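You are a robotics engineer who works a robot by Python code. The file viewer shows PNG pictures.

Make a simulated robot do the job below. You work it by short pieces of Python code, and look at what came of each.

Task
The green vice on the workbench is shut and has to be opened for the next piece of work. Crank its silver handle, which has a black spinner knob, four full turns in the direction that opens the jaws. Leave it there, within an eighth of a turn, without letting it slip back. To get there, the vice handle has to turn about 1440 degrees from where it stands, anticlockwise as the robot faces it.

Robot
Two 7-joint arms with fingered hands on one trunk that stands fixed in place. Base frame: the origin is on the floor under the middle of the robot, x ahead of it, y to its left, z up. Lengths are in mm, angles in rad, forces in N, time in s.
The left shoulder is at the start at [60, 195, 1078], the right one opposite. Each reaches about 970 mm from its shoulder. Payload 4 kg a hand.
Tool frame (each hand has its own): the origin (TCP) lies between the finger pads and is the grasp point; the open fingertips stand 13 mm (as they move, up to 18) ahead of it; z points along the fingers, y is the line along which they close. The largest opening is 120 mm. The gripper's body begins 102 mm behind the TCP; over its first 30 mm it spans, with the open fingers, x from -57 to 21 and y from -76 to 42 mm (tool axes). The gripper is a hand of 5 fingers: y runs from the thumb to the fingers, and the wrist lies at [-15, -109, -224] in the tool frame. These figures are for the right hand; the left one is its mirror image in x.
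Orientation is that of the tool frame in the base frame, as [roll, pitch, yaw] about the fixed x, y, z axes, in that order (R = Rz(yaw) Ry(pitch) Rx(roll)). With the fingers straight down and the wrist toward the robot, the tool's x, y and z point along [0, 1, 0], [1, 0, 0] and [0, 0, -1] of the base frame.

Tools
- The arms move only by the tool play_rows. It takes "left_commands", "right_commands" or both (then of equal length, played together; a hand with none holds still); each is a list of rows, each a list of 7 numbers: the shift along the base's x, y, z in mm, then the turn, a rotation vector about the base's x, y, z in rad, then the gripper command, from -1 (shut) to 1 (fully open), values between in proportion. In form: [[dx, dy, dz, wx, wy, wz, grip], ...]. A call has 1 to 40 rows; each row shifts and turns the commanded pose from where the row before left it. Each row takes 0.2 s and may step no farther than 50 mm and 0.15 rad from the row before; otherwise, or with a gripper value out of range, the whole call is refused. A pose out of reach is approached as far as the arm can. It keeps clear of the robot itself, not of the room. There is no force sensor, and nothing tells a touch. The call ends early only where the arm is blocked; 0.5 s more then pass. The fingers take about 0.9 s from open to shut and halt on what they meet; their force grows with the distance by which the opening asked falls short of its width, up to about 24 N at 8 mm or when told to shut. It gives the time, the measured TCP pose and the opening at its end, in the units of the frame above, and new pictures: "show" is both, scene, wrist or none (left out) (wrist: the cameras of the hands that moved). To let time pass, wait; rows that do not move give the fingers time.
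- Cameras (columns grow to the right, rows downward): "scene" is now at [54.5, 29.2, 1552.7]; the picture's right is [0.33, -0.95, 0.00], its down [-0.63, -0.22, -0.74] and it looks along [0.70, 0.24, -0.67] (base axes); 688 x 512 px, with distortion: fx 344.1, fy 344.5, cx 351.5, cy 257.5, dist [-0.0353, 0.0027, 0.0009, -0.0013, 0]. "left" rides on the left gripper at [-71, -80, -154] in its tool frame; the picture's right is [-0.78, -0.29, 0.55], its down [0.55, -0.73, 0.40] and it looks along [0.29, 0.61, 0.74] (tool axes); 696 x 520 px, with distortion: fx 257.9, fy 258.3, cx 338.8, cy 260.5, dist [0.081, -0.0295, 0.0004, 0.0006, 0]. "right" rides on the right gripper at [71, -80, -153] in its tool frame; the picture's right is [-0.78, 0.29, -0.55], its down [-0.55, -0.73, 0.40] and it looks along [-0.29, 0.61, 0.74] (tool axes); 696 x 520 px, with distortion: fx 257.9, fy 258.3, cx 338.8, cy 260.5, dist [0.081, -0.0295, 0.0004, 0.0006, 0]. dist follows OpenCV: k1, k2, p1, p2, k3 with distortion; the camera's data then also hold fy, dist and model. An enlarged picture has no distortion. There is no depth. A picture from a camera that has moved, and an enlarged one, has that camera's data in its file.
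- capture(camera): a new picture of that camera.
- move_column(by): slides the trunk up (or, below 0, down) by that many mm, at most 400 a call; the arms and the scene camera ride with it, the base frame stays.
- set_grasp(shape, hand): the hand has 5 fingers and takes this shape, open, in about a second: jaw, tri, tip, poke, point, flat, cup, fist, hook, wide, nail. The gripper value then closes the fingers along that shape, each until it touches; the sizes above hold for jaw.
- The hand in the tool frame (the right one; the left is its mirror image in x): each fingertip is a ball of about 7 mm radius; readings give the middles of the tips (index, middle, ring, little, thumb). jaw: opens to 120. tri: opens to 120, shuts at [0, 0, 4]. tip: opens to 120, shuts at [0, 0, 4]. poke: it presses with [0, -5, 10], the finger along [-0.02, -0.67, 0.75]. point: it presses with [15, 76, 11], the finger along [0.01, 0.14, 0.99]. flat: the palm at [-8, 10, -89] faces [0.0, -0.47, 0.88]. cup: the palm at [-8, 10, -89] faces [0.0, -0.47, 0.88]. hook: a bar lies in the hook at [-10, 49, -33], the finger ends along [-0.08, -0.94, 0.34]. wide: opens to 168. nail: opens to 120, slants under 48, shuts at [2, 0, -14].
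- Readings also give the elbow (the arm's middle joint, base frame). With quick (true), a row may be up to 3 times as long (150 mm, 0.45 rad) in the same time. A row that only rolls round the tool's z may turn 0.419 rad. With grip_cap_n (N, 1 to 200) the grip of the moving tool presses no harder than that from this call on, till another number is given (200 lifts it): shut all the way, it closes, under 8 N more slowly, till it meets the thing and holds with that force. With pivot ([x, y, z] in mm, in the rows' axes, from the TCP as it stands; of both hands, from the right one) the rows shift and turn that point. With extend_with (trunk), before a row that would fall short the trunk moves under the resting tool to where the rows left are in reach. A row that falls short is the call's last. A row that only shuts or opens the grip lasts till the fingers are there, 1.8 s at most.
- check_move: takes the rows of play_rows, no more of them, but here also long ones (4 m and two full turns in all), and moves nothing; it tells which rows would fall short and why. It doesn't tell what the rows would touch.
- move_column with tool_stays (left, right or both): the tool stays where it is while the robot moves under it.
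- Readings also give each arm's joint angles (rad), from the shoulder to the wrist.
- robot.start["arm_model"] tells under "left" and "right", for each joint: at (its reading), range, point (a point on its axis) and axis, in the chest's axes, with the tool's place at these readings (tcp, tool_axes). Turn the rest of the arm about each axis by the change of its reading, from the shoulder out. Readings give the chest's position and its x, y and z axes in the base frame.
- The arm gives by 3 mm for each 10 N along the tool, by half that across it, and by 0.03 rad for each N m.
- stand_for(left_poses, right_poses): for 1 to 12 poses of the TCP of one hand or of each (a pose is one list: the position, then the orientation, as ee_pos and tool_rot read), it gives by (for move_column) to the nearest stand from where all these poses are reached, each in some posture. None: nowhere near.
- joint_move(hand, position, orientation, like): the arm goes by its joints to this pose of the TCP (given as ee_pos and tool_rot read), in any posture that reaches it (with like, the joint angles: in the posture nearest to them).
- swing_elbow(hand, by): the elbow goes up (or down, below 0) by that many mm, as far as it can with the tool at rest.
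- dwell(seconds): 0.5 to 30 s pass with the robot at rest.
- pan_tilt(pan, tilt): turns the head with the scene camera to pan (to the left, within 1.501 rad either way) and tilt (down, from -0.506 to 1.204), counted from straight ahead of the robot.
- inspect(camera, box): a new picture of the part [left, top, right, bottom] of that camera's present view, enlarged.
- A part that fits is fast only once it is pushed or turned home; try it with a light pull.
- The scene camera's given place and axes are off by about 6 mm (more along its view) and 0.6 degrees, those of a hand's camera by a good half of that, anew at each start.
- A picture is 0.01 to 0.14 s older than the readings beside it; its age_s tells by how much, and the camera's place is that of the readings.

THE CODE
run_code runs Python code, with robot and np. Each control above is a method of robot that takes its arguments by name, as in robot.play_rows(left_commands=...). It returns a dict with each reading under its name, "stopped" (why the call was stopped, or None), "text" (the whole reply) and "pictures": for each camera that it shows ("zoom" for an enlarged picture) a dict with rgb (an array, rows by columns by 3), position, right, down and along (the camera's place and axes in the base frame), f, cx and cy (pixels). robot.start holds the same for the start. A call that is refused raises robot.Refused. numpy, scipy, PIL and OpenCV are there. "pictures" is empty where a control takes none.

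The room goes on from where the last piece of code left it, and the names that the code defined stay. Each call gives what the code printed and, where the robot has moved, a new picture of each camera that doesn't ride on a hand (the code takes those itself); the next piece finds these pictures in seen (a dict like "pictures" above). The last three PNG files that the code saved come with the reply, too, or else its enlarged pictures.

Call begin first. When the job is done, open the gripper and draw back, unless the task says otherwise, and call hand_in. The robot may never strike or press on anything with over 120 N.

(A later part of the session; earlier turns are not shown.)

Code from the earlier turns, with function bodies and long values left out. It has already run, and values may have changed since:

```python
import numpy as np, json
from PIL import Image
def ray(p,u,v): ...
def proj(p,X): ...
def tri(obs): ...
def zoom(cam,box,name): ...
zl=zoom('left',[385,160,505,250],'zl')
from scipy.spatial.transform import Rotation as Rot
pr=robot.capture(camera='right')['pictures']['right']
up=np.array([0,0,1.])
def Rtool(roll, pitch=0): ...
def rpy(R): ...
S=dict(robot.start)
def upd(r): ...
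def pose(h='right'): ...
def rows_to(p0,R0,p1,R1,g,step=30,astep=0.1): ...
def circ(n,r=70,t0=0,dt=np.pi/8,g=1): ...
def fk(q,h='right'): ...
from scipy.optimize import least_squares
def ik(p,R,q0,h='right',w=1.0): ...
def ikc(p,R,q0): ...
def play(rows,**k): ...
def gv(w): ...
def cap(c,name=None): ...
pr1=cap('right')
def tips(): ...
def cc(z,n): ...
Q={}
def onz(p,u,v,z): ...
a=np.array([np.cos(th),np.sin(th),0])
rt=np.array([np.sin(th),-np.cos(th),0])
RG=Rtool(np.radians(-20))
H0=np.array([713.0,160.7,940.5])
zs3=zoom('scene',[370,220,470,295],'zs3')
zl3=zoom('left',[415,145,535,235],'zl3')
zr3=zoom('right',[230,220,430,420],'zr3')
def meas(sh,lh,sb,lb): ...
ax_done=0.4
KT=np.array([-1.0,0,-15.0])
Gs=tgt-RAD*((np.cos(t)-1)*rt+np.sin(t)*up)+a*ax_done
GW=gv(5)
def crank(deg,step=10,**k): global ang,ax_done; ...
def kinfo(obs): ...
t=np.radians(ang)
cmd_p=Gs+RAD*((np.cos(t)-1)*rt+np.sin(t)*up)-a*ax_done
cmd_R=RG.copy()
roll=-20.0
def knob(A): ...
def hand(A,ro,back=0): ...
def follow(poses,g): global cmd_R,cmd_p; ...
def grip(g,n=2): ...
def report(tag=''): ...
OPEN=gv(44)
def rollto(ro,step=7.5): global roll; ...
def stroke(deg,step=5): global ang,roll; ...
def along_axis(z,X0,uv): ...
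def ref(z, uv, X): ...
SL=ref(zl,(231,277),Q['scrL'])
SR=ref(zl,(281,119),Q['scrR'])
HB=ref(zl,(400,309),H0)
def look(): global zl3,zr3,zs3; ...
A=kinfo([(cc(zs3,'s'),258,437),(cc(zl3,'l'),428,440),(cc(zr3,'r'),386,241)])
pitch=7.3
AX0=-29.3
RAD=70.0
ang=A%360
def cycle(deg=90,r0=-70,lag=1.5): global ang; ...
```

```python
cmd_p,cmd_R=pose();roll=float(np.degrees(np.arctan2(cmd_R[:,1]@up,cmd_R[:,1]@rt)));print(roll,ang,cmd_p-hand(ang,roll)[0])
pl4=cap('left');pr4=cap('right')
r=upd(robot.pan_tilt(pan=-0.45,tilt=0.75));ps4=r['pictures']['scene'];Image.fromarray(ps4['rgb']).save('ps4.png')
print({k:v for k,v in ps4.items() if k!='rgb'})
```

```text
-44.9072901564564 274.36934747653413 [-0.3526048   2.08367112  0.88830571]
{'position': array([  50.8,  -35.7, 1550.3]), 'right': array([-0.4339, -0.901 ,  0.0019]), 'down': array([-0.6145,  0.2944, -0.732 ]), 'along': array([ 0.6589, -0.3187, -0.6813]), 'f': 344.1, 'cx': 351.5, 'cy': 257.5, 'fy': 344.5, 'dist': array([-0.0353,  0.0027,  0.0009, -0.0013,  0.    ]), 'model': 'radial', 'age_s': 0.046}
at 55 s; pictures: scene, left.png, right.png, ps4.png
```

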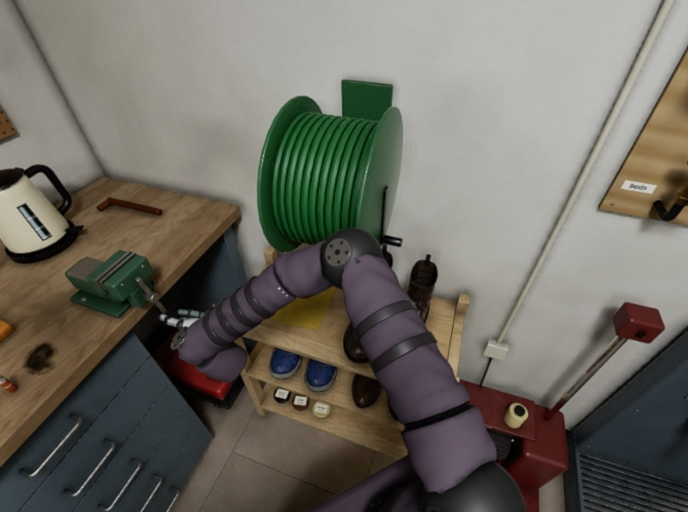

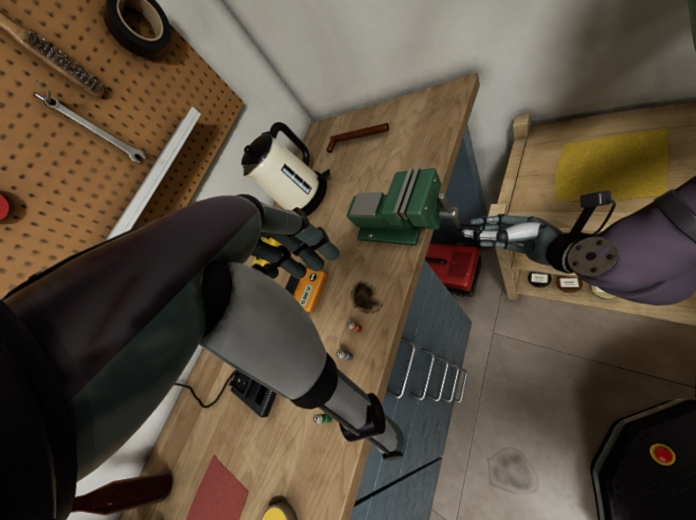

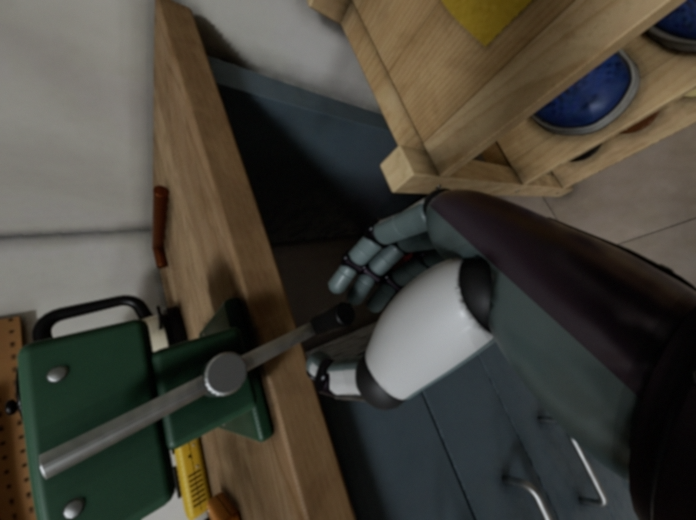

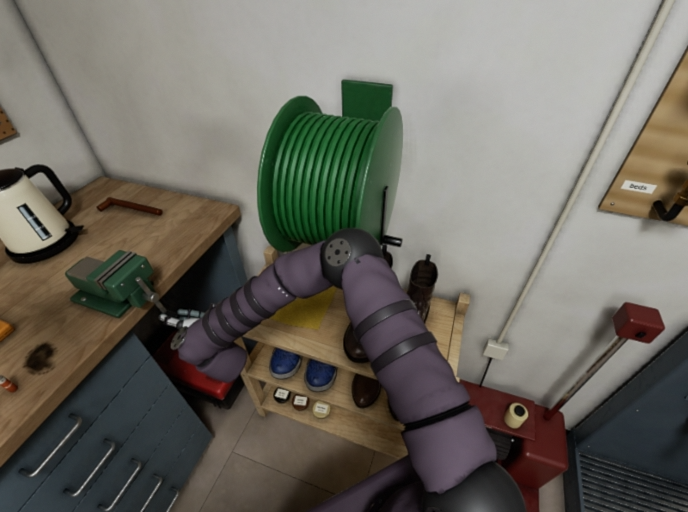

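```python
OB=[(ps4,[(303,97),(280,110),(265,145),(258,195),(265,235)]),(pr,[(595,117),(530,128),(460,162),(400,196),(338,255)]),(pr1,[(100,62),(230,112),(380,151),(445,130)]),(ps4,[])]
def res(x):
    out=[]
    for p,l in OB:
        for uv in l:
            o,d=ray(p,*uv);s=(x[2]-o@a)/(d@a);X=o+s*d
            out.append((np.hypot(X@rt-x[0],X[2]-x[1])-x[3])*abs(d@a))
    return out
s=least_squares(res,[700,1100,250,200]);print('reel left flange: rt,z,a,r',s.x.round(),np.round(s.fun))
el=np.array(S['right_elbow']);print('elbow rt,z,a',el@rt,el[2],el@a)
for nm,e in [('earlier',(389,-228,1209)),('earlier',(362,-262,1252)),('earlier',(372,-246,1239)),('early',(279.5,-299.8,1334.4))]:
    e=np.array(e);print(nm,round(e@rt),e[2],round(e@a))
q=np.array(S['right_joint angles']);print(fk(q)[2].round())
z=zoom('scene',[240,150,440,300],'zreel')
z=zoom('scene',[120,260,270,390],'zwrist')
z=zoom('left',[520,160,696,310],'zwristl')
```

```text
reel left flange: rt,z,a,r [ 671. 1153.  348.  170.] [ 0. -1. -4. -4. -3.  2.  4.  1.  1. -2.  5.  1. -1.  1.]
elbow rt,z,a 423.46195117975316 1185.7 136.84204727727635
earlier 437 1209 111
earlier 442 1252 68
earlier 438 1239 86
early 410 1334.4 -17
[[  61. -136.  920.]
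 [  61. -193. 1077.]
 [ 158. -204. 1115.]
 [ 398. -201. 1184.]
 [ 454. -111. 1129.]
 [ 483.   46.  938.]
 [ 543.   65.  908.]]
at 55 s; pictures: zreel.png, zwrist.png, zwristl.png
```

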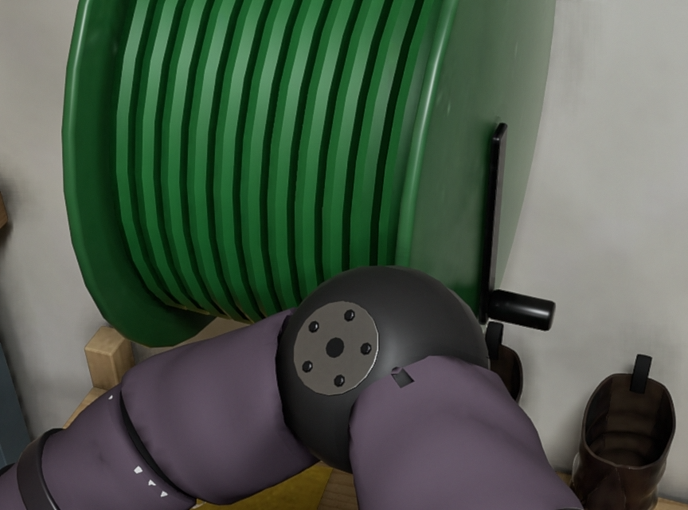

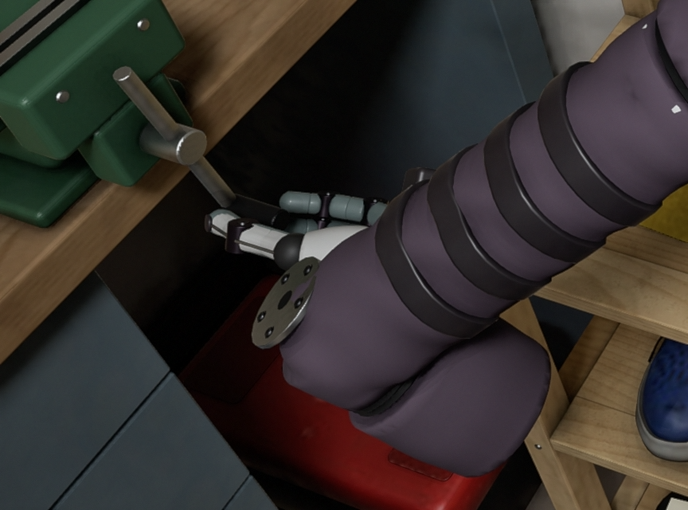

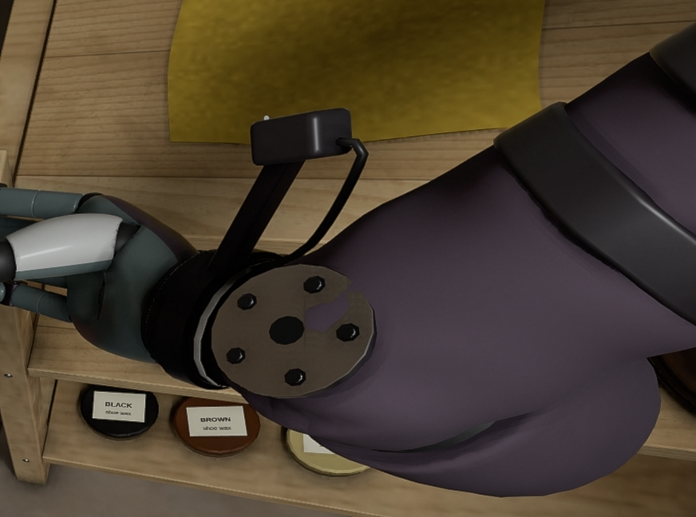

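```python
def elb():
    e=np.array(S['right_elbow']);return np.round([e@rt,e@a,e[2]])
for i in range(2):
    r=upd(robot.swing_elbow(hand='right',by=20));print(r['stopped'],elb(),S['right_joint angles'],pose()[0]-cmd_p)
r=upd(robot.pan_tilt(pan=0.333,tilt=0.73));ps5=r['pictures']['scene']
Image.fromarray(ps5['rgb'][120:400,480:688]).resize((624,840)).save('reelnow.png')
```

```text
None [ 408.  148. 1203.] [-0.112, 1.157, 0.48, 1.695, 0.482, -0.89, 1.232] [ 0.8 -1.9  0. ]
None [ 374.  160. 1224.] [-0.25, 1.121, 0.319, 1.693, 0.503, -0.846, 1.377] [ 0.8 -1.6  0.3]
at 58 s; pictures: scene, reelnow.png
```

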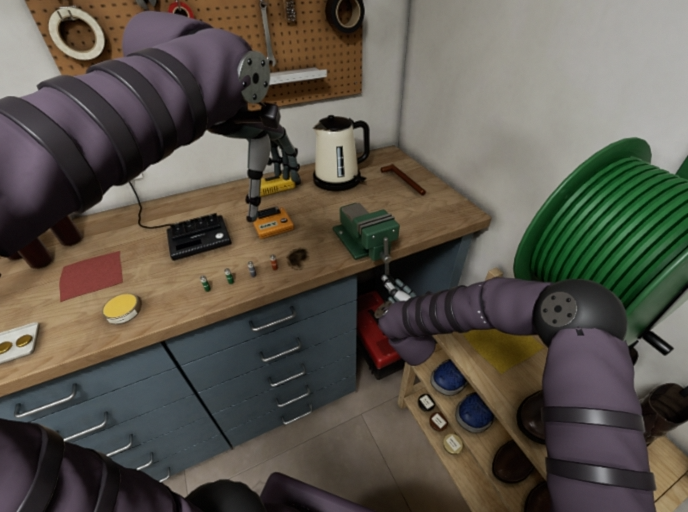

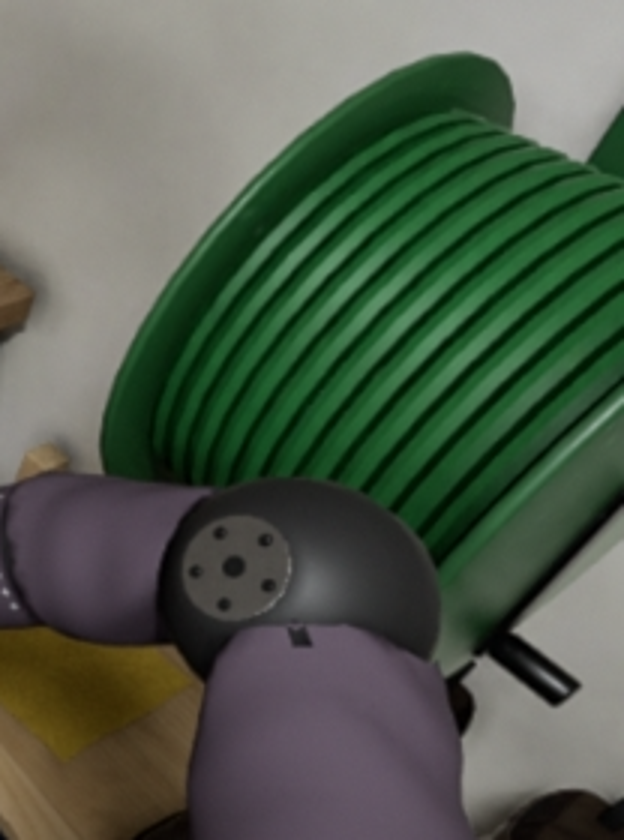

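```python
r=upd(robot.swing_elbow(hand='right',by=10));print(r['stopped'],elb(),S['right_joint angles'])
cmd_p,cmd_R=pose()
rollto(-50);report('back');print(elb())
# predicted elbow along the coming strokes
q=np.array(S['right_joint angles']);A_=ang
for c in range(5):
    o=[]
    for s in [20,40,60,80]:
        q,e=ik(*hand(A_+s,-50+s),q,w=0.3);el=fk(q)[2][3];o.append(round(el@rt))
    A_+=80;q6=q[5]
    for s in [60,40,20,0]:
        q,e=ik(*hand(A_,-50+s),q,w=0.3);el=fk(q)[2][3];o.append(round(el@rt))
    print(round(A_),o,q6.round(2),q[5].round(2))
look()
print('model knob px',proj(cc(zr3,'r'),knob(ang)),proj(cc(zl3,'l'),knob(ang)),proj(cc(zs3,'s'),knob(ang)))
```

```text
None [ 362.  170. 1229.] [-0.302, 1.117, 0.257, 1.691, 0.504, -0.831, 1.435]
back ang 274 roll -50 err [1.1 0.1 1.3] w 42.4 tips [[6.2, 29.4], [-10.7, 30.0], [0.8, -30.0]] q [-0.3  1.1  0.3  1.7  0.5 -0.8  1.5] el [ 377. -146. 1233.]
[ 371.  161. 1233.]
354 [351, 333, 316, 299, 316, 335, 355, 374] -1.49 -0.55
434 [349, 324, 298, 270, 287, 305, 324, 340] -1.47 -0.53
514 [311, 278, 245, 213, 238, 265, 294, 322] -1.57 -0.74
594 [290, 259, 233, 216, 241, 271, 303, 337] -1.62 -0.81
674 [315, 295, 280, 269, 288, 311, 337, 364] -1.54 -0.65
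model knob px [391.72854348 243.50577007] [500.07231063 346.49377609] [391.44759003 485.58383445]
at 59 s; pictures: scene, zs3.png, zl3.png, zr3.png
```

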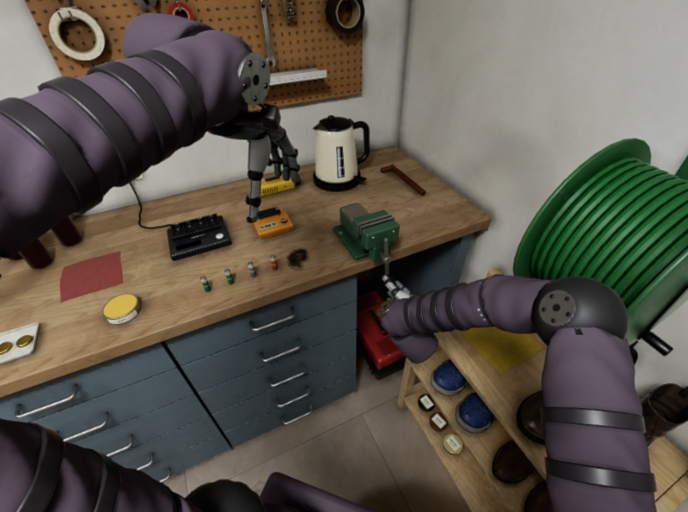

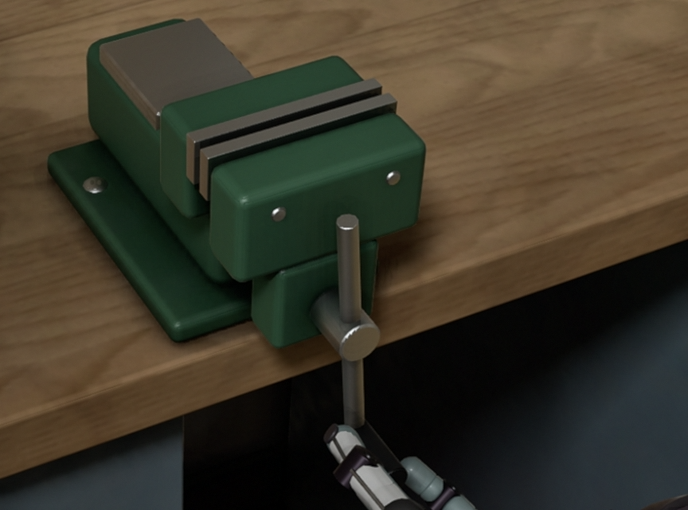

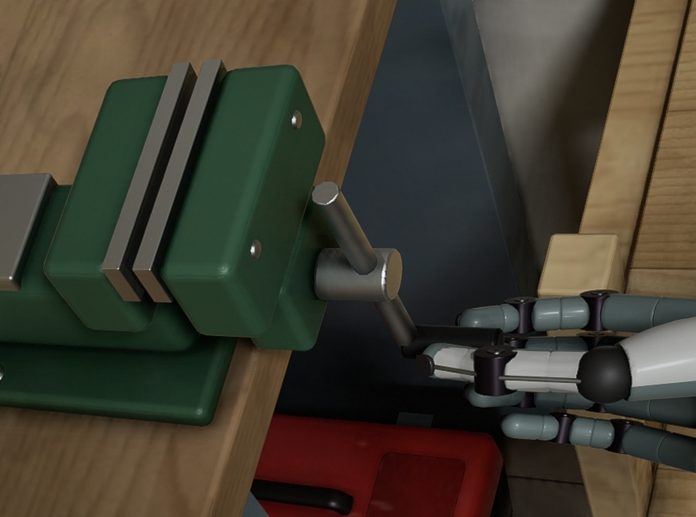

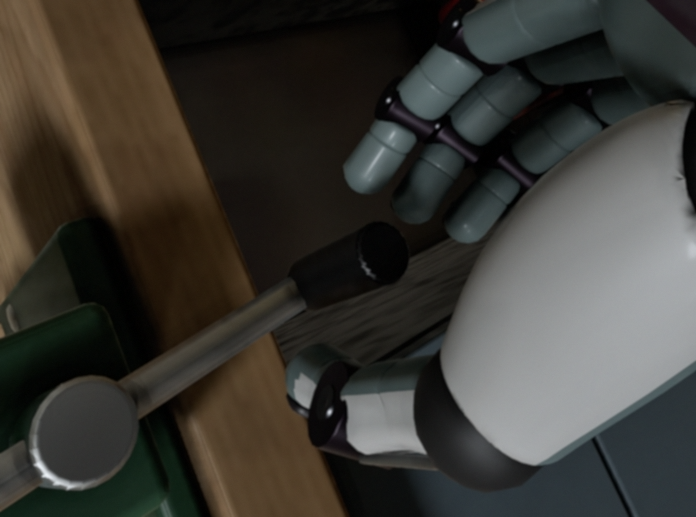

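```python
h,A=meas((359,342),(394,274),(347,221),(326,194))
print(tri([(cc(zs3,'s'),359,342),(cc(zl3,'l'),394,274),(cc(zr3,'r'),85,432)]))
def kplane(z,uv,A):
    o,d=ray(z,*uv);X=o+d*((knob(A)-o)@a)/(d@a);e=X-H0;return round(float(np.degrees(np.arctan2(e@up,e@rt)))%360,1),round(float(np.hypot(e@rt,e@up)),1),(pose()[1].T@(X-pose()[0])).round(1)
print(kplane(cc(zr3,'r'),(383,253),ang))
ang=273.0
LIM=400
def guard(poses):
    q=np.array(S['right_joint angles']);m=0
    for p,R in poses:
        q,e=ik(p,R,q,w=0.3);m=max(m,fk(q)[2][3]@rt)
    return m
def rollto(ro,step=7.0):
    global roll
    while abs(ro-roll)>0.01:
        nx=ro if abs(ro-roll)<=28 else roll+28*np.sign(ro-roll)
        n=int(np.ceil(abs(nx-roll)/step));ps_=[hand(ang,roll+(nx-roll)*(i+1)/n) for i in range(n)]
        for k in range(4):
            if guard(ps_)<=LIM: break
            upd(robot.swing_elbow(hand='right',by=10));print('swing',elb())
        else: raise RuntimeError('elbow')
        follow(ps_,OPEN);roll=float(nx)
def cycle(deg=80,r0=-50,lag=1.5):
    global ang
    rollto(r0);follow([hand(ang,roll)],OPEN)
    grip(gv(20),1);grip(GW);e=report('grip');print('   elbow',elb())
    if S['right_grip_width']<5.5 or np.abs(e).max()>6: raise RuntimeError('missed')
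    stroke(deg);e=report('strk')
    if S['right_grip_width']<5.5 or abs(e[0])>5: raise RuntimeError('check')
    grip(OPEN);ang-=lag
cycle();cycle();report('open');look()
print('model knob px',proj(cc(zr3,'r'),knob(ang)),proj(cc(zl3,'l'),knob(ang)),proj(cc(zs3,'s'),knob(ang)))
```

```text
hub [707.4 157.4 942.8] [0.1, 0.1] rel H0 [-1.7  2.3 -6.3] barend [ 709.7  168.3 1009.7] [0.1, 0.1] len 67.2 angle -84.9
(array([706.2, 157.5, 944. ]), [0.4, 0.3, 0.3])
(273.6, 66.2, array([  1.2,  -4.5, -16.3]))
grip ang 273 roll -50 err [-1.1 -2.1 -0.3] w 8.4 tips [[6.2, 12.8], [-10.9, 6.8], [-0.6, -10.8]] q [-0.3  1.1  0.3  1.7  0.5 -0.8  1.5] el [ 373. -145. 1231.]
   elbow [ 368.  158. 1231.]
strk ang 353 roll 30 err [-1.  -0.7 -0.9] w 8.3 tips [[6.2, 12.8], [-10.9, 7.9], [-0.9, -11.5]] q [-0.5  1.3 -0.2  1.6  0.2 -1.5  0.9] el [ 367.  -51. 1186.]
grip ang 352 roll -50 err [-0.3 -1.3  0.5] w 7.3 tips [[5.4, 7.2], [-11.2, 13.1], [1.2, -9.8]] q [-0.3  1.   0.2  1.6  0.6 -0.6  1.4] el [ 357. -171. 1269.]
   elbow [ 374.  129. 1269.]
strk ang 432 roll 30 err [ 1.  -1.2  1.3] w 8.3 tips [[6.0, 9.1], [-11.2, 14.4], [0.3, -8.8]] q [-0.6  1.1 -0.2  1.7  0.3 -1.5  0.8] el [ 334.  -54. 1252.]
open ang 430 roll 30 err [-2.1 -0.1 -0.4] w 44.1 tips [[5.8, 29.4], [-10.2, 30.1], [0.1, -29.8]] q [-0.6  1.1 -0.2  1.7  0.3 -1.5  0.8] el [ 336.  -52. 1249.]
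model knob px [392.83593461 247.17876358] [464.16841028 121.74266628] [458.44229322 258.9161206 ]
at 82 s; pictures: scene, zs3.png, zl3.png, zr3.png
```

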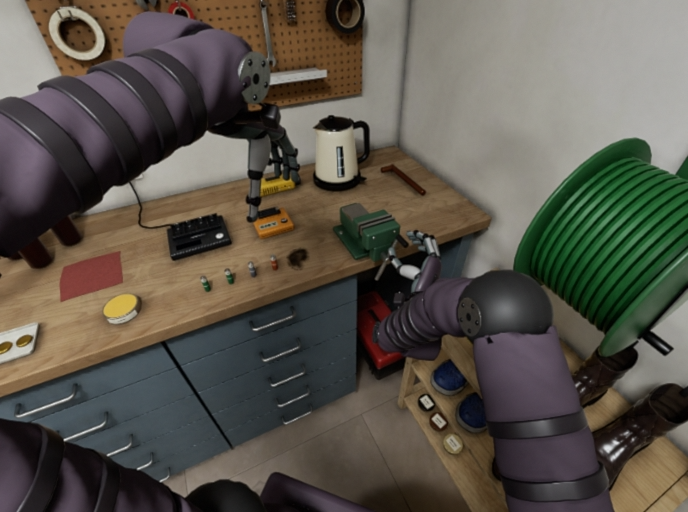

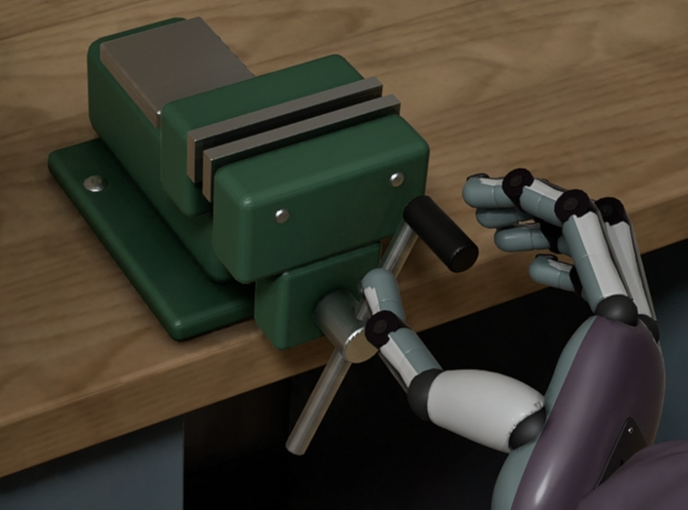

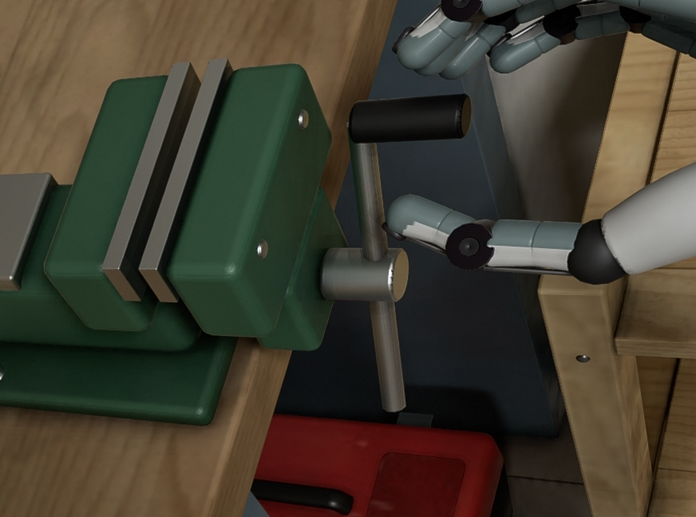

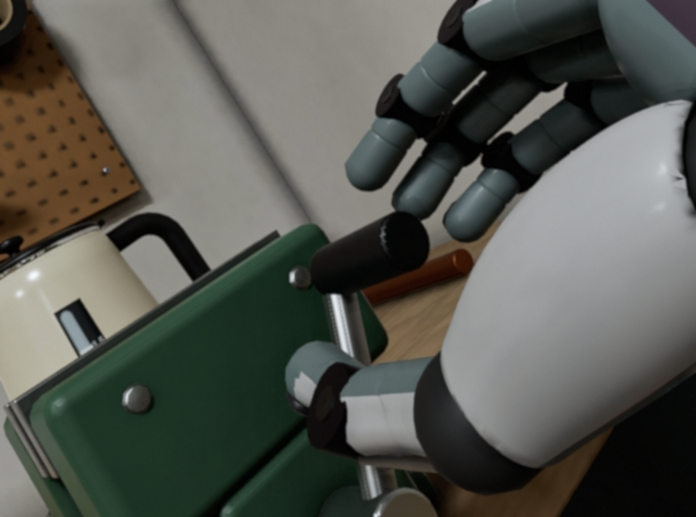

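```python
H00=H0.copy();H0=H0-0.9*rt+2.0*up;RAD=69.6
A=kinfo([(cc(zs3,'s'),465,259),(cc(zl3,'l'),465,116),(cc(zr3,'r'),406,240)])
print(kplane(cc(zr3,'r'),(406,240),ang),'model ax',AX0-pitch*ang/360)
print(along_axis(zl3,SL,(263,250)),along_axis(zl3,SR,(303,119)),along_axis(zl3,HB,(401,275)))
def setang(A):
    global ang
    d=(A-ang+180)%360-180;assert abs(d)<15;ang=ang+d;print('angle now',round(ang,1),'corr',round(d,1))
setang(A)
def show():
    report('open');look()
    print('model knob px',proj(cc(zs3,'s'),knob(ang)).round(),proj(cc(zl3,'l'),knob(ang)).round(),proj(cc(zr3,'r'),knob(ang)).round())
cycle(lag=2);cycle(lag=2);show()
```

```text
knob [ 706.1  114.1 1005.3] [0.4, 0.7, 0.9] r 69.1 ang 65.4 ax -38.0 in tool [ -3.7   5.6 -14.6]
(64.8, 69.8, array([ -4. ,   6.7, -14.6])) model ax -38.019444444444446
(np.float64(8.1), np.float64(2.6)) (np.float64(7.9), np.float64(2.4)) (np.float64(8.1), np.float64(1.4))
angle now 425.4 corr -4.6
grip ang 425 roll -50 err [-0.4  1.7  0.2] w 10.6 tips [[6.0, 14.2], [-11.1, 10.3], [1.1, -9.9]] q [-0.4  0.8  0.2  1.7  0.8 -0.5  1.2] el [ 321. -171. 1321.]
   elbow [ 348.  104. 1321.]
strk ang 505 roll 30 err [-1.   0.6  1.1] w 8.5 tips [[7.3, 13.9], [-11.1, 10.3], [1.2, -11.6]] q [-0.8  1.2 -0.1  1.7  0.4 -1.6  0.8] el [ 312.   -7. 1238.]
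grip ang 503 roll -50 err [-0.   0.6  0.5] w 8.7 tips [[5.9, 11.6], [-11.1, 8.4], [-0.4, -12.3]] q [-0.4  0.9  0.3  1.8  0.8 -0.7  1.3] el [ 322. -143. 1309.]
   elbow [ 330.  124. 1309.]
strk ang 583 roll 30 err [1.  0.7 1.4] w 9.9 tips [[6.2, 12.1], [-11.1, 8.4], [-0.4, -12.3]] q [-0.7  1.4 -0.2  1.6  0.4 -1.6  0.9] el [ 333.   21. 1164.]
open ang 581 roll 30 err [0.5 2.6 1. ] w 44.2 tips [[6.0, 29.5], [-11.6, 29.4], [0.0, -30.0]] q [-0.7  1.4 -0.2  1.6  0.4 -1.6  0.9] el [ 333.   21. 1164.]
model knob px [295. 496.] [477. 441.] [378. 246.]
at 106 s; pictures: scene, zs3.png, zl3.png, zr3.png
```

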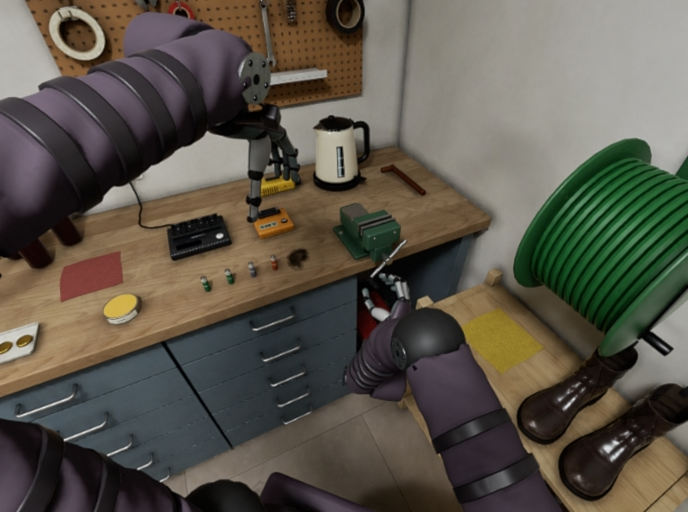

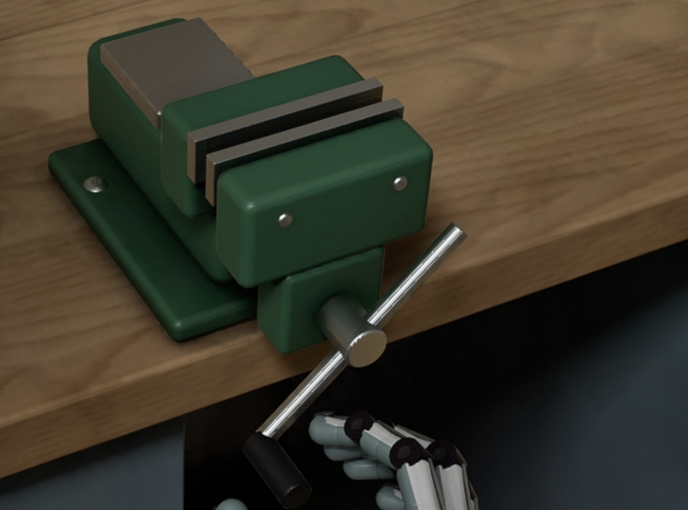

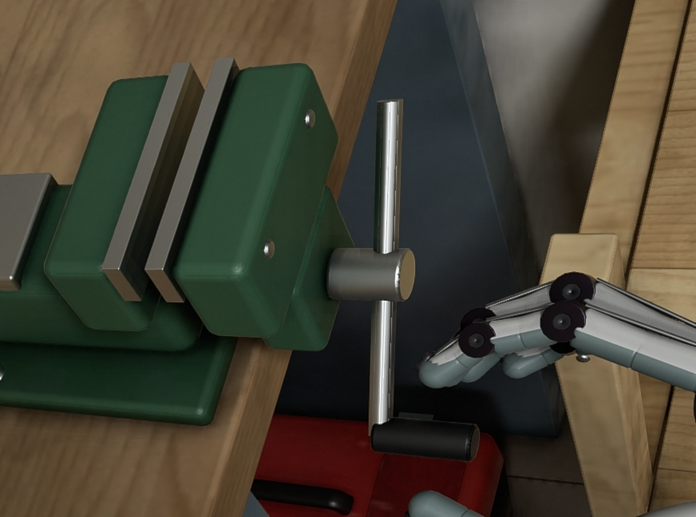

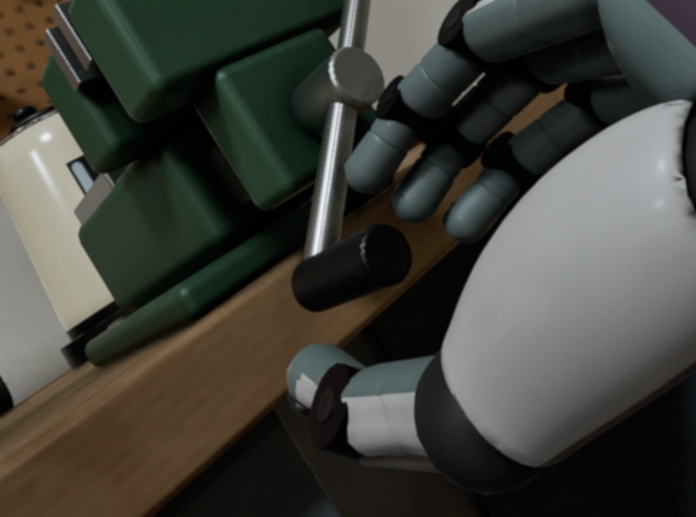

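```python
A=kinfo([(cc(zs3,'s'),297,495),(cc(zl3,'l'),475,443),(cc(zr3,'r'),386,255)])
print(along_axis(zl3,SL,(269,249)),along_axis(zl3,SR,(310,119)),along_axis(zl3,HB,(407,275)))
setang(A);pitch=7.7;AX0=-28.9;print('model ax',AX0-pitch*ang/360)
cycle(lag=2);cycle(lag=2);show()
```

```text
knob [648.5 168.7 893.6] [1.2, 1.1, 0.3] r 70.4 ang -136.0 ax -39.6 in tool [  0.8  -0.6 -14.4]
(np.float64(10.5), np.float64(1.7)) (np.float64(10.7), np.float64(2.9)) (np.float64(10.5), np.float64(1.3))
angle now 584.0 corr 2.6
model ax -41.391044939760185
grip ang 584 roll -50 err [-1.2  2.6  0.4] w 8.4 tips [[6.1, 12.0], [-11.3, 10.8], [-0.5, -12.4]] q [-0.4  1.1  0.3  1.8  0.6 -0.8  1.5] el [ 357. -126. 1253.]
   elbow [ 343.  161. 1253.]
strk ang 664 roll 30 err [ 0.9 -1.   0.1] w 7.8 tips [[6.2, 10.8], [-11.0, 9.5], [0.0, -12.4]] q [-0.6  1.5 -0.2  1.5  0.3 -1.6  1. ] el [ 361.  -22. 1146.]
grip ang 662 roll -50 err [-0.2  2.3  0.2] w 9.0 tips [[6.2, 11.0], [-11.7, 10.3], [0.0, -11.9]] q [-0.3  1.   0.2  1.7  0.5 -0.7  1.5] el [ 369. -157. 1245.]
   elbow [ 373.  147. 1245.]
strk ang 742 roll 30 err [-0.3 -4.3  1.4] w 9.8 tips [[6.1, 10.1], [-10.7, 10.7], [0.0, -11.9]] q [-0.6  1.2 -0.2  1.7  0.2 -1.5  1. ] el [ 354.  -53. 1218.]
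open ang 740 roll 30 err [ 2.5 -2.  -0.4] w 43.1 tips [[6.4, 29.5], [-11.5, 28.7], [0.6, -29.8]] q [-0.6  1.2 -0.2  1.7  0.2 -1.5  1. ] el [ 354.  -53. 1218.]
model knob px [533. 311.] [523.  97.] [392. 260.]
at 131 s; pictures: scene, zs3.png, zl3.png, zr3.png
```

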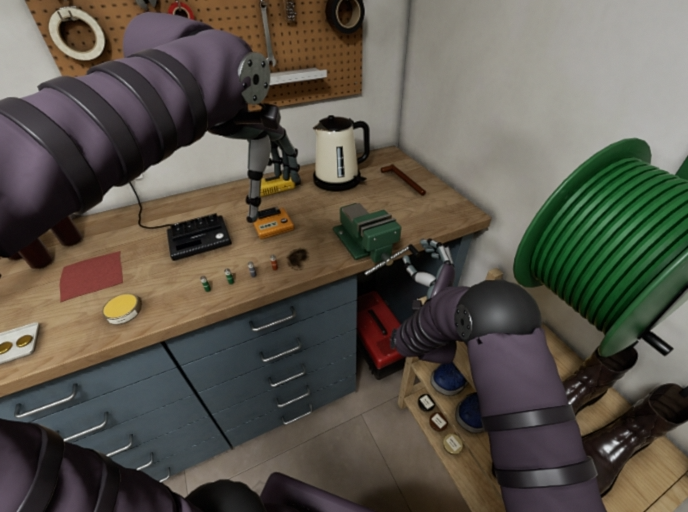

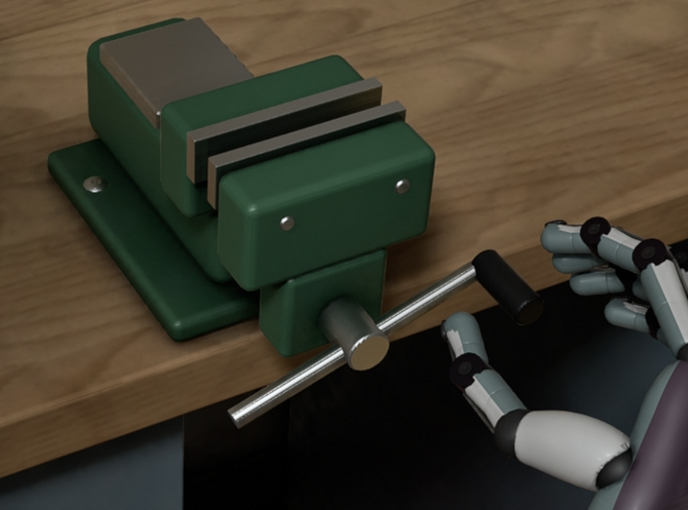

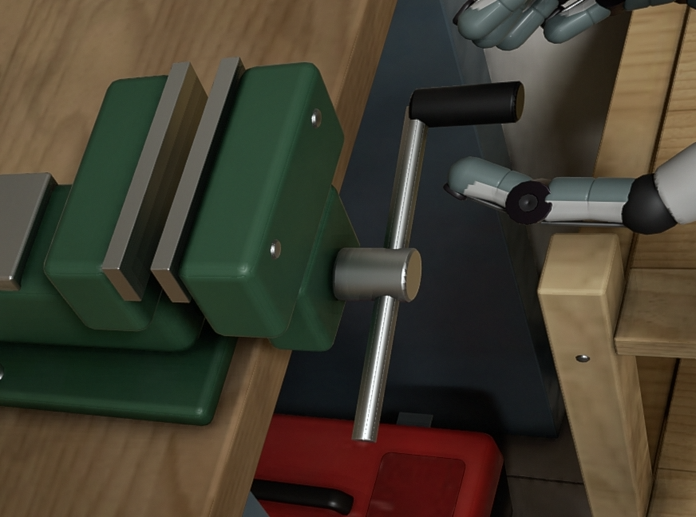

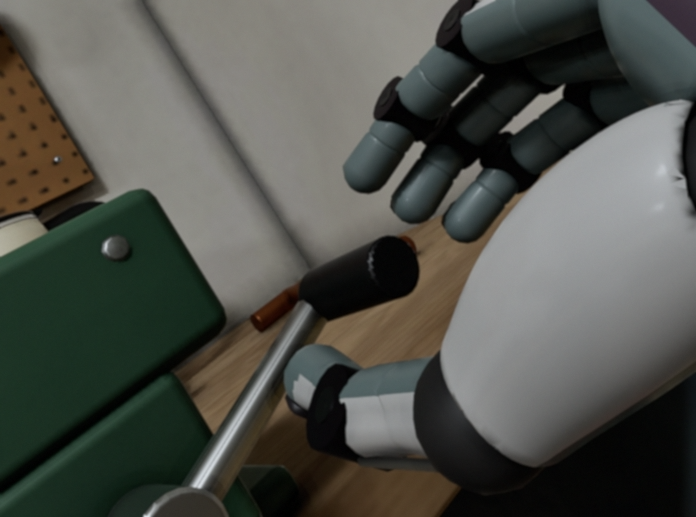

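```python
A=kinfo([(cc(zs3,'s'),530,312),(cc(zl3,'l'),520,102),(cc(zr3,'r'),395,266)])
print(along_axis(zl3,SL,(276,249)),along_axis(zl3,SR,(316,118)),along_axis(zl3,HB,(413,274)))
setang(A);pitch=7.1;AX0=-29.0;print('model ax',AX0-pitch*ang/360)
cycle(lag=3);cycle(lag=1);show()
```

```text
knob [728.3  84.5 964.3] [0.3, 0.5, 0.6] r 68.8 ang 18.5 ax -43.5 in tool [ -2.6  -3.6 -13.4]
(np.float64(13.3), np.float64(1.8)) (np.float64(13.1), np.float64(2.5)) (np.float64(12.9), np.float64(0.3))
angle now 738.5 corr -1.5
model ax -43.56410729830931
grip ang 738 roll -50 err [ 1.5 -2.3  2.1] w 9.9 tips [[6.3, 11.0], [-12.1, 12.3], [-0.2, -9.3]] q [-0.3  0.9  0.2  1.7  0.6 -0.5  1.4] el [ 337. -168. 1296.]
   elbow [ 358.  117. 1296.]
strk ang 818 roll 30 err [ 0.5 -5.   0.6] w 8.1 tips [[6.5, 11.3], [-11.1, 12.9], [0.3, -10.1]] q [-0.7  1.1 -0.2  1.8  0.4 -1.5  0.9] el [ 318.  -37. 1261.]
grip ang 815 roll -50 err [-0.3 -2.   2. ] w 8.3 tips [[6.9, 12.9], [-11.7, 7.2], [0.7, -11.4]] q [-0.4  0.8  0.2  1.8  0.9 -0.6  1.3] el [ 308. -159. 1328.]
   elbow [ 331.  103. 1328.]
strk ang 895 roll 30 err [-3.2  1.4 -0.1] w 5.8 tips [[6.9, 12.9], [-11.0, 8.5], [-1.2, -12.1]] q [-0.8  1.3 -0.2  1.7  0.5 -1.6  0.9] el [ 306.   21. 1211.]
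open ang 894 roll 30 err [-1.5  1.8  1. ] w 44.4 tips [[5.9, 28.8], [-11.0, 29.0], [-0.3, -30.3]] q [-0.8  1.3 -0.2  1.7  0.5 -1.6  0.9] el [ 308.   19. 1214.]
model knob px [273. 436.] [460. 423.] [384. 249.]
at 156 s; pictures: scene, zs3.png, zl3.png, zr3.png
```

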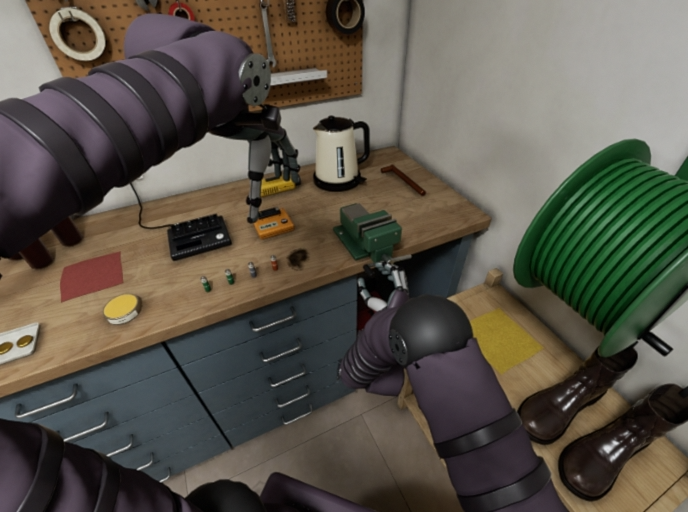

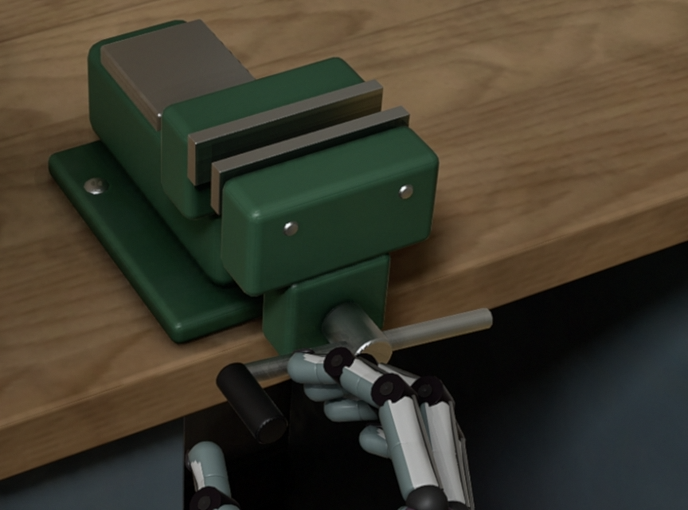

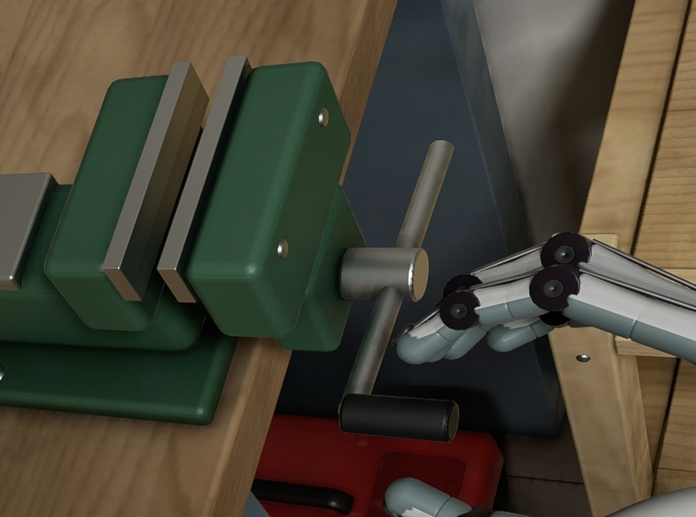

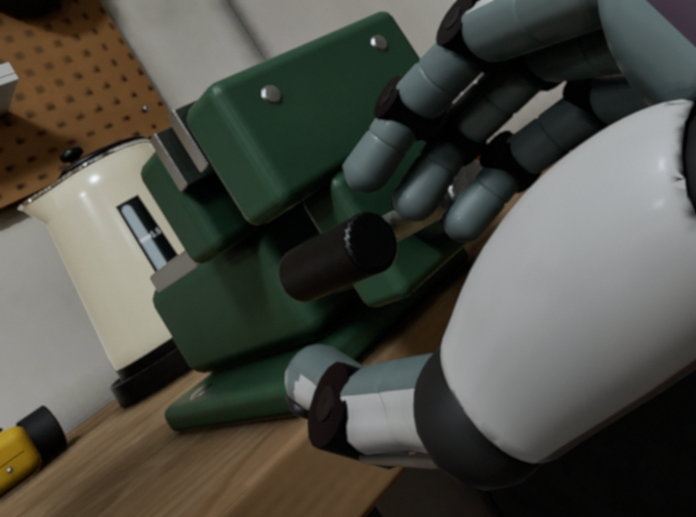

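```python
A=kinfo([(cc(zs3,'s'),271,430),(cc(zl3,'l'),454,421),(cc(zr3,'r'),371,242)])
print(along_axis(zl3,SL,(282,249)),along_axis(zl3,SR,(323,117)),along_axis(zl3,HB,(420,274)))
setang(A);print('model ax',AX0-pitch*ang/360)
cycle(lag=1);cycle(lag=2);show()
```

```text
knob [630.6 178.2 952.3] [0.4, 0.1, 0.4] r 70.7 ang 172.0 ax -45.4 in tool [  5.6   1.5 -14.7]
(np.float64(15.5), np.float64(2.1)) (np.float64(15.7), np.float64(2.2)) (np.float64(15.5), np.float64(0.5))
angle now 892.0 corr -2.4
model ax -46.59295141085886
grip ang 892 roll -50 err [-3.   1.3 -0.2] w 5.7 tips [[5.3, 4.9], [-10.5, 13.1], [3.1, -8.0]] q [-0.4  0.9  0.3  1.8  0.8 -0.8  1.4] el [ 327. -126. 1296.]
   elbow [ 322.  140. 1296.]
strk ang 972 roll 30 err [-4.1  2.6  1. ] w 7.7 tips [[6.3, 6.0], [-10.5, 13.1], [1.5, -9.3]] q [-0.7  1.5 -0.2  1.6  0.4 -1.6  1. ] el [ 336.   16. 1144.]
grip ang 971 roll -50 err [0.4 5.6 1. ] w 10.0 tips [[7.0, 13.7], [-11.2, 11.1], [0.5, -9.9]] q [-0.4  1.1  0.2  1.8  0.5 -0.8  1.6] el [ 358. -124. 1250.]
   elbow [ 341.  163. 1250.]
strk ang 1051 roll 30 err [ 2.6 -0.9  0.6] w 9.1 tips [[7.6, 12.8], [-11.3, 9.1], [1.6, -11.8]] q [-0.6  1.4 -0.3  1.6  0.3 -1.5  1. ] el [ 365.  -33. 1166.]
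open ang 1049 roll 30 err [5.4 0.6 1. ] w 43.7 tips [[6.4, 29.6], [-10.3, 29.0], [-0.6, -30.3]] q [-0.6  1.4 -0.3  1.6  0.3 -1.5  1. ] el [ 362.  -34. 1163.]
model knob px [512. 416.] [553. 197.] [374. 266.]
at 182 s; pictures: scene, zs3.png, zl3.png, zr3.png
```

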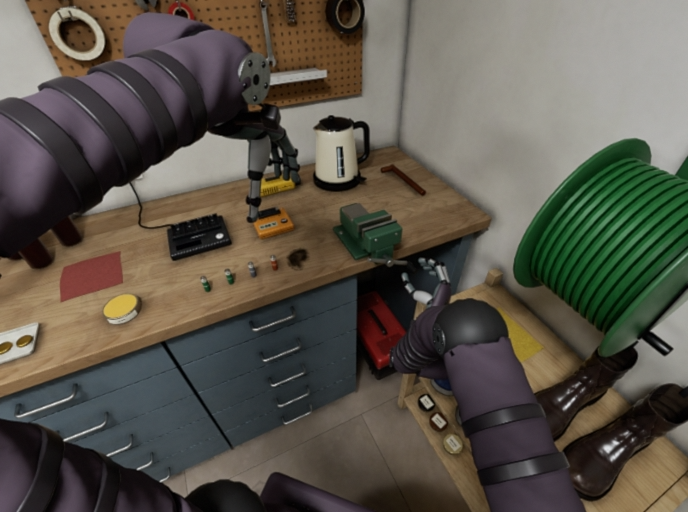

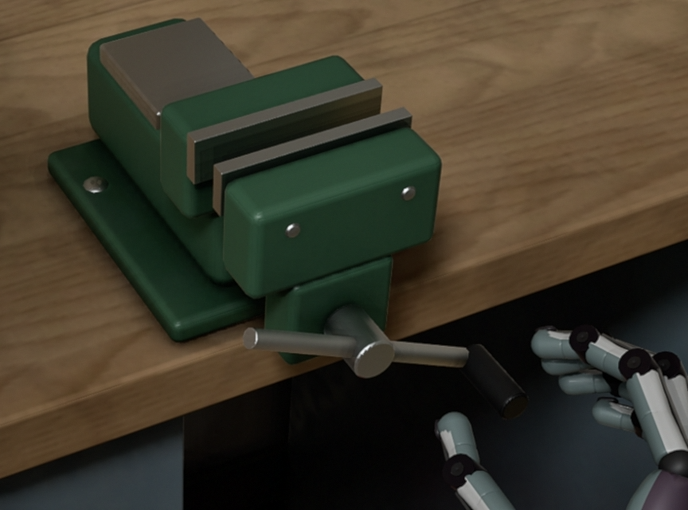

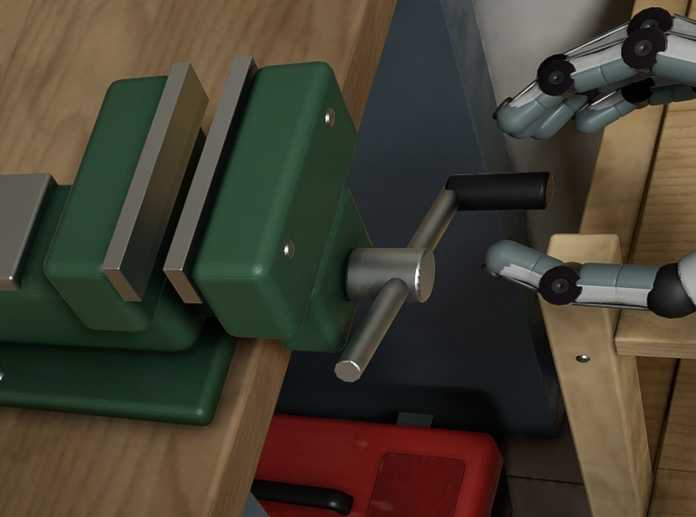

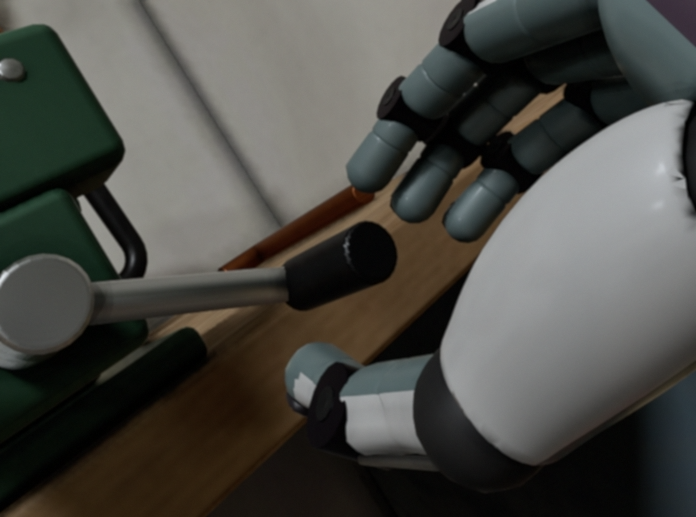

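```python
A=kinfo([(cc(zs3,'s'),514,406),(cc(zl3,'l'),550,190),(cc(zr3,'r'),372,253)])
print(along_axis(zl3,SL,(289,249)),along_axis(zl3,SR,(329,117)),along_axis(zl3,HB,(426,275)))
setang(A);pitch=6.8;print('model ax',AX0-pitch*ang/360)
def cycle(deg=80,r0=-50,lag=1.5):
    global ang,cmd_p
    rollto(r0);follow([hand(ang,roll)],OPEN)
    d=pose()[0]-cmd_p;print('resync',np.round([d@rt,d@up,d@a],1),'rot',Rot.from_matrix(pose()[1]@cmd_R.T).as_rotvec().round(3))
    cmd_p=cmd_p+0.8*d;follow([hand(ang,roll)],OPEN)
    grip(gv(20),1);grip(GW);e=report('grip');print('   elbow',elb())
    if S['right_grip_width']<5.0 or np.abs(e).max()>6: raise RuntimeError('missed')
    stroke(deg);e=report('strk')
    if S['right_grip_width']<5.0 or abs(e[0])>5: raise RuntimeError('check')
    grip(OPEN);ang-=lag
cycle(lag=2);cycle(lag=2);show()
```

```text
knob [722.6  83.7 909.7] [1.1, 0.8, 0.6] r 70.0 ang -28.0 ax -48.1 in tool [  3.9  -1.9 -14.3]
(np.float64(18.4), np.float64(1.4)) (np.float64(18.2), np.float64(1.9)) (np.float64(18.0), np.float64(0.8))
angle now 1052.0 corr 3.0
model ax -48.87193466456968
resync [ 4.2 -1.6 -0.5] rot [-0.    -0.007 -0.011]
grip ang 1052 roll -50 err [0.8 0.8 0.9] w 8.5 tips [[6.0, 10.3], [-10.9, 8.9], [0.2, -13.2]] q [-0.3  1.   0.1  1.7  0.5 -0.6  1.6] el [ 359. -155. 1267.]
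   elbow [ 364.  142. 1267.]
strk ang 1132 roll 30 err [-0.6 -0.8  1.3] w 7.3 tips [[6.7, 9.7], [-11.4, 11.6], [0.1, -11.8]] q [-0.7  1.2 -0.3  1.7  0.3 -1.5  1. ] el [ 331.  -39. 1239.]
resync [ 1.9  0.1 -0.3] rot [ 0.003 -0.008 -0.014]
grip ang 1130 roll -50 err [-1.   0.1  1.8] w 10.7 tips [[5.9, 12.2], [-11.0, 10.1], [0.4, -11.1]] q [-0.4  0.8  0.1  1.7  0.7 -0.5  1.4] el [ 313. -161. 1321.]
   elbow [ 336.  105. 1321.]
strk ang 1210 roll 30 err [ 0.2 -0.3  1. ] w 8.1 tips [[5.9, 12.6], [-10.9, 10.4], [0.4, -11.1]] q [-0.8  1.2 -0.2  1.8  0.5 -1.6  0.9] el [ 301.   -2. 1252.]
open ang 1208 roll 30 err [0.4 0.3 0.1] w 44.1 tips [[6.0, 28.7], [-11.8, 28.9], [0.3, -31.0]] q [-0.8  1.2 -0.2  1.8  0.5 -1.6  0.9] el [ 301.   -2. 1252.]
model knob px [339. 340.] [468. 297.] [390. 247.]
at 209 s; pictures: scene, zs3.png, zl3.png, zr3.png
```

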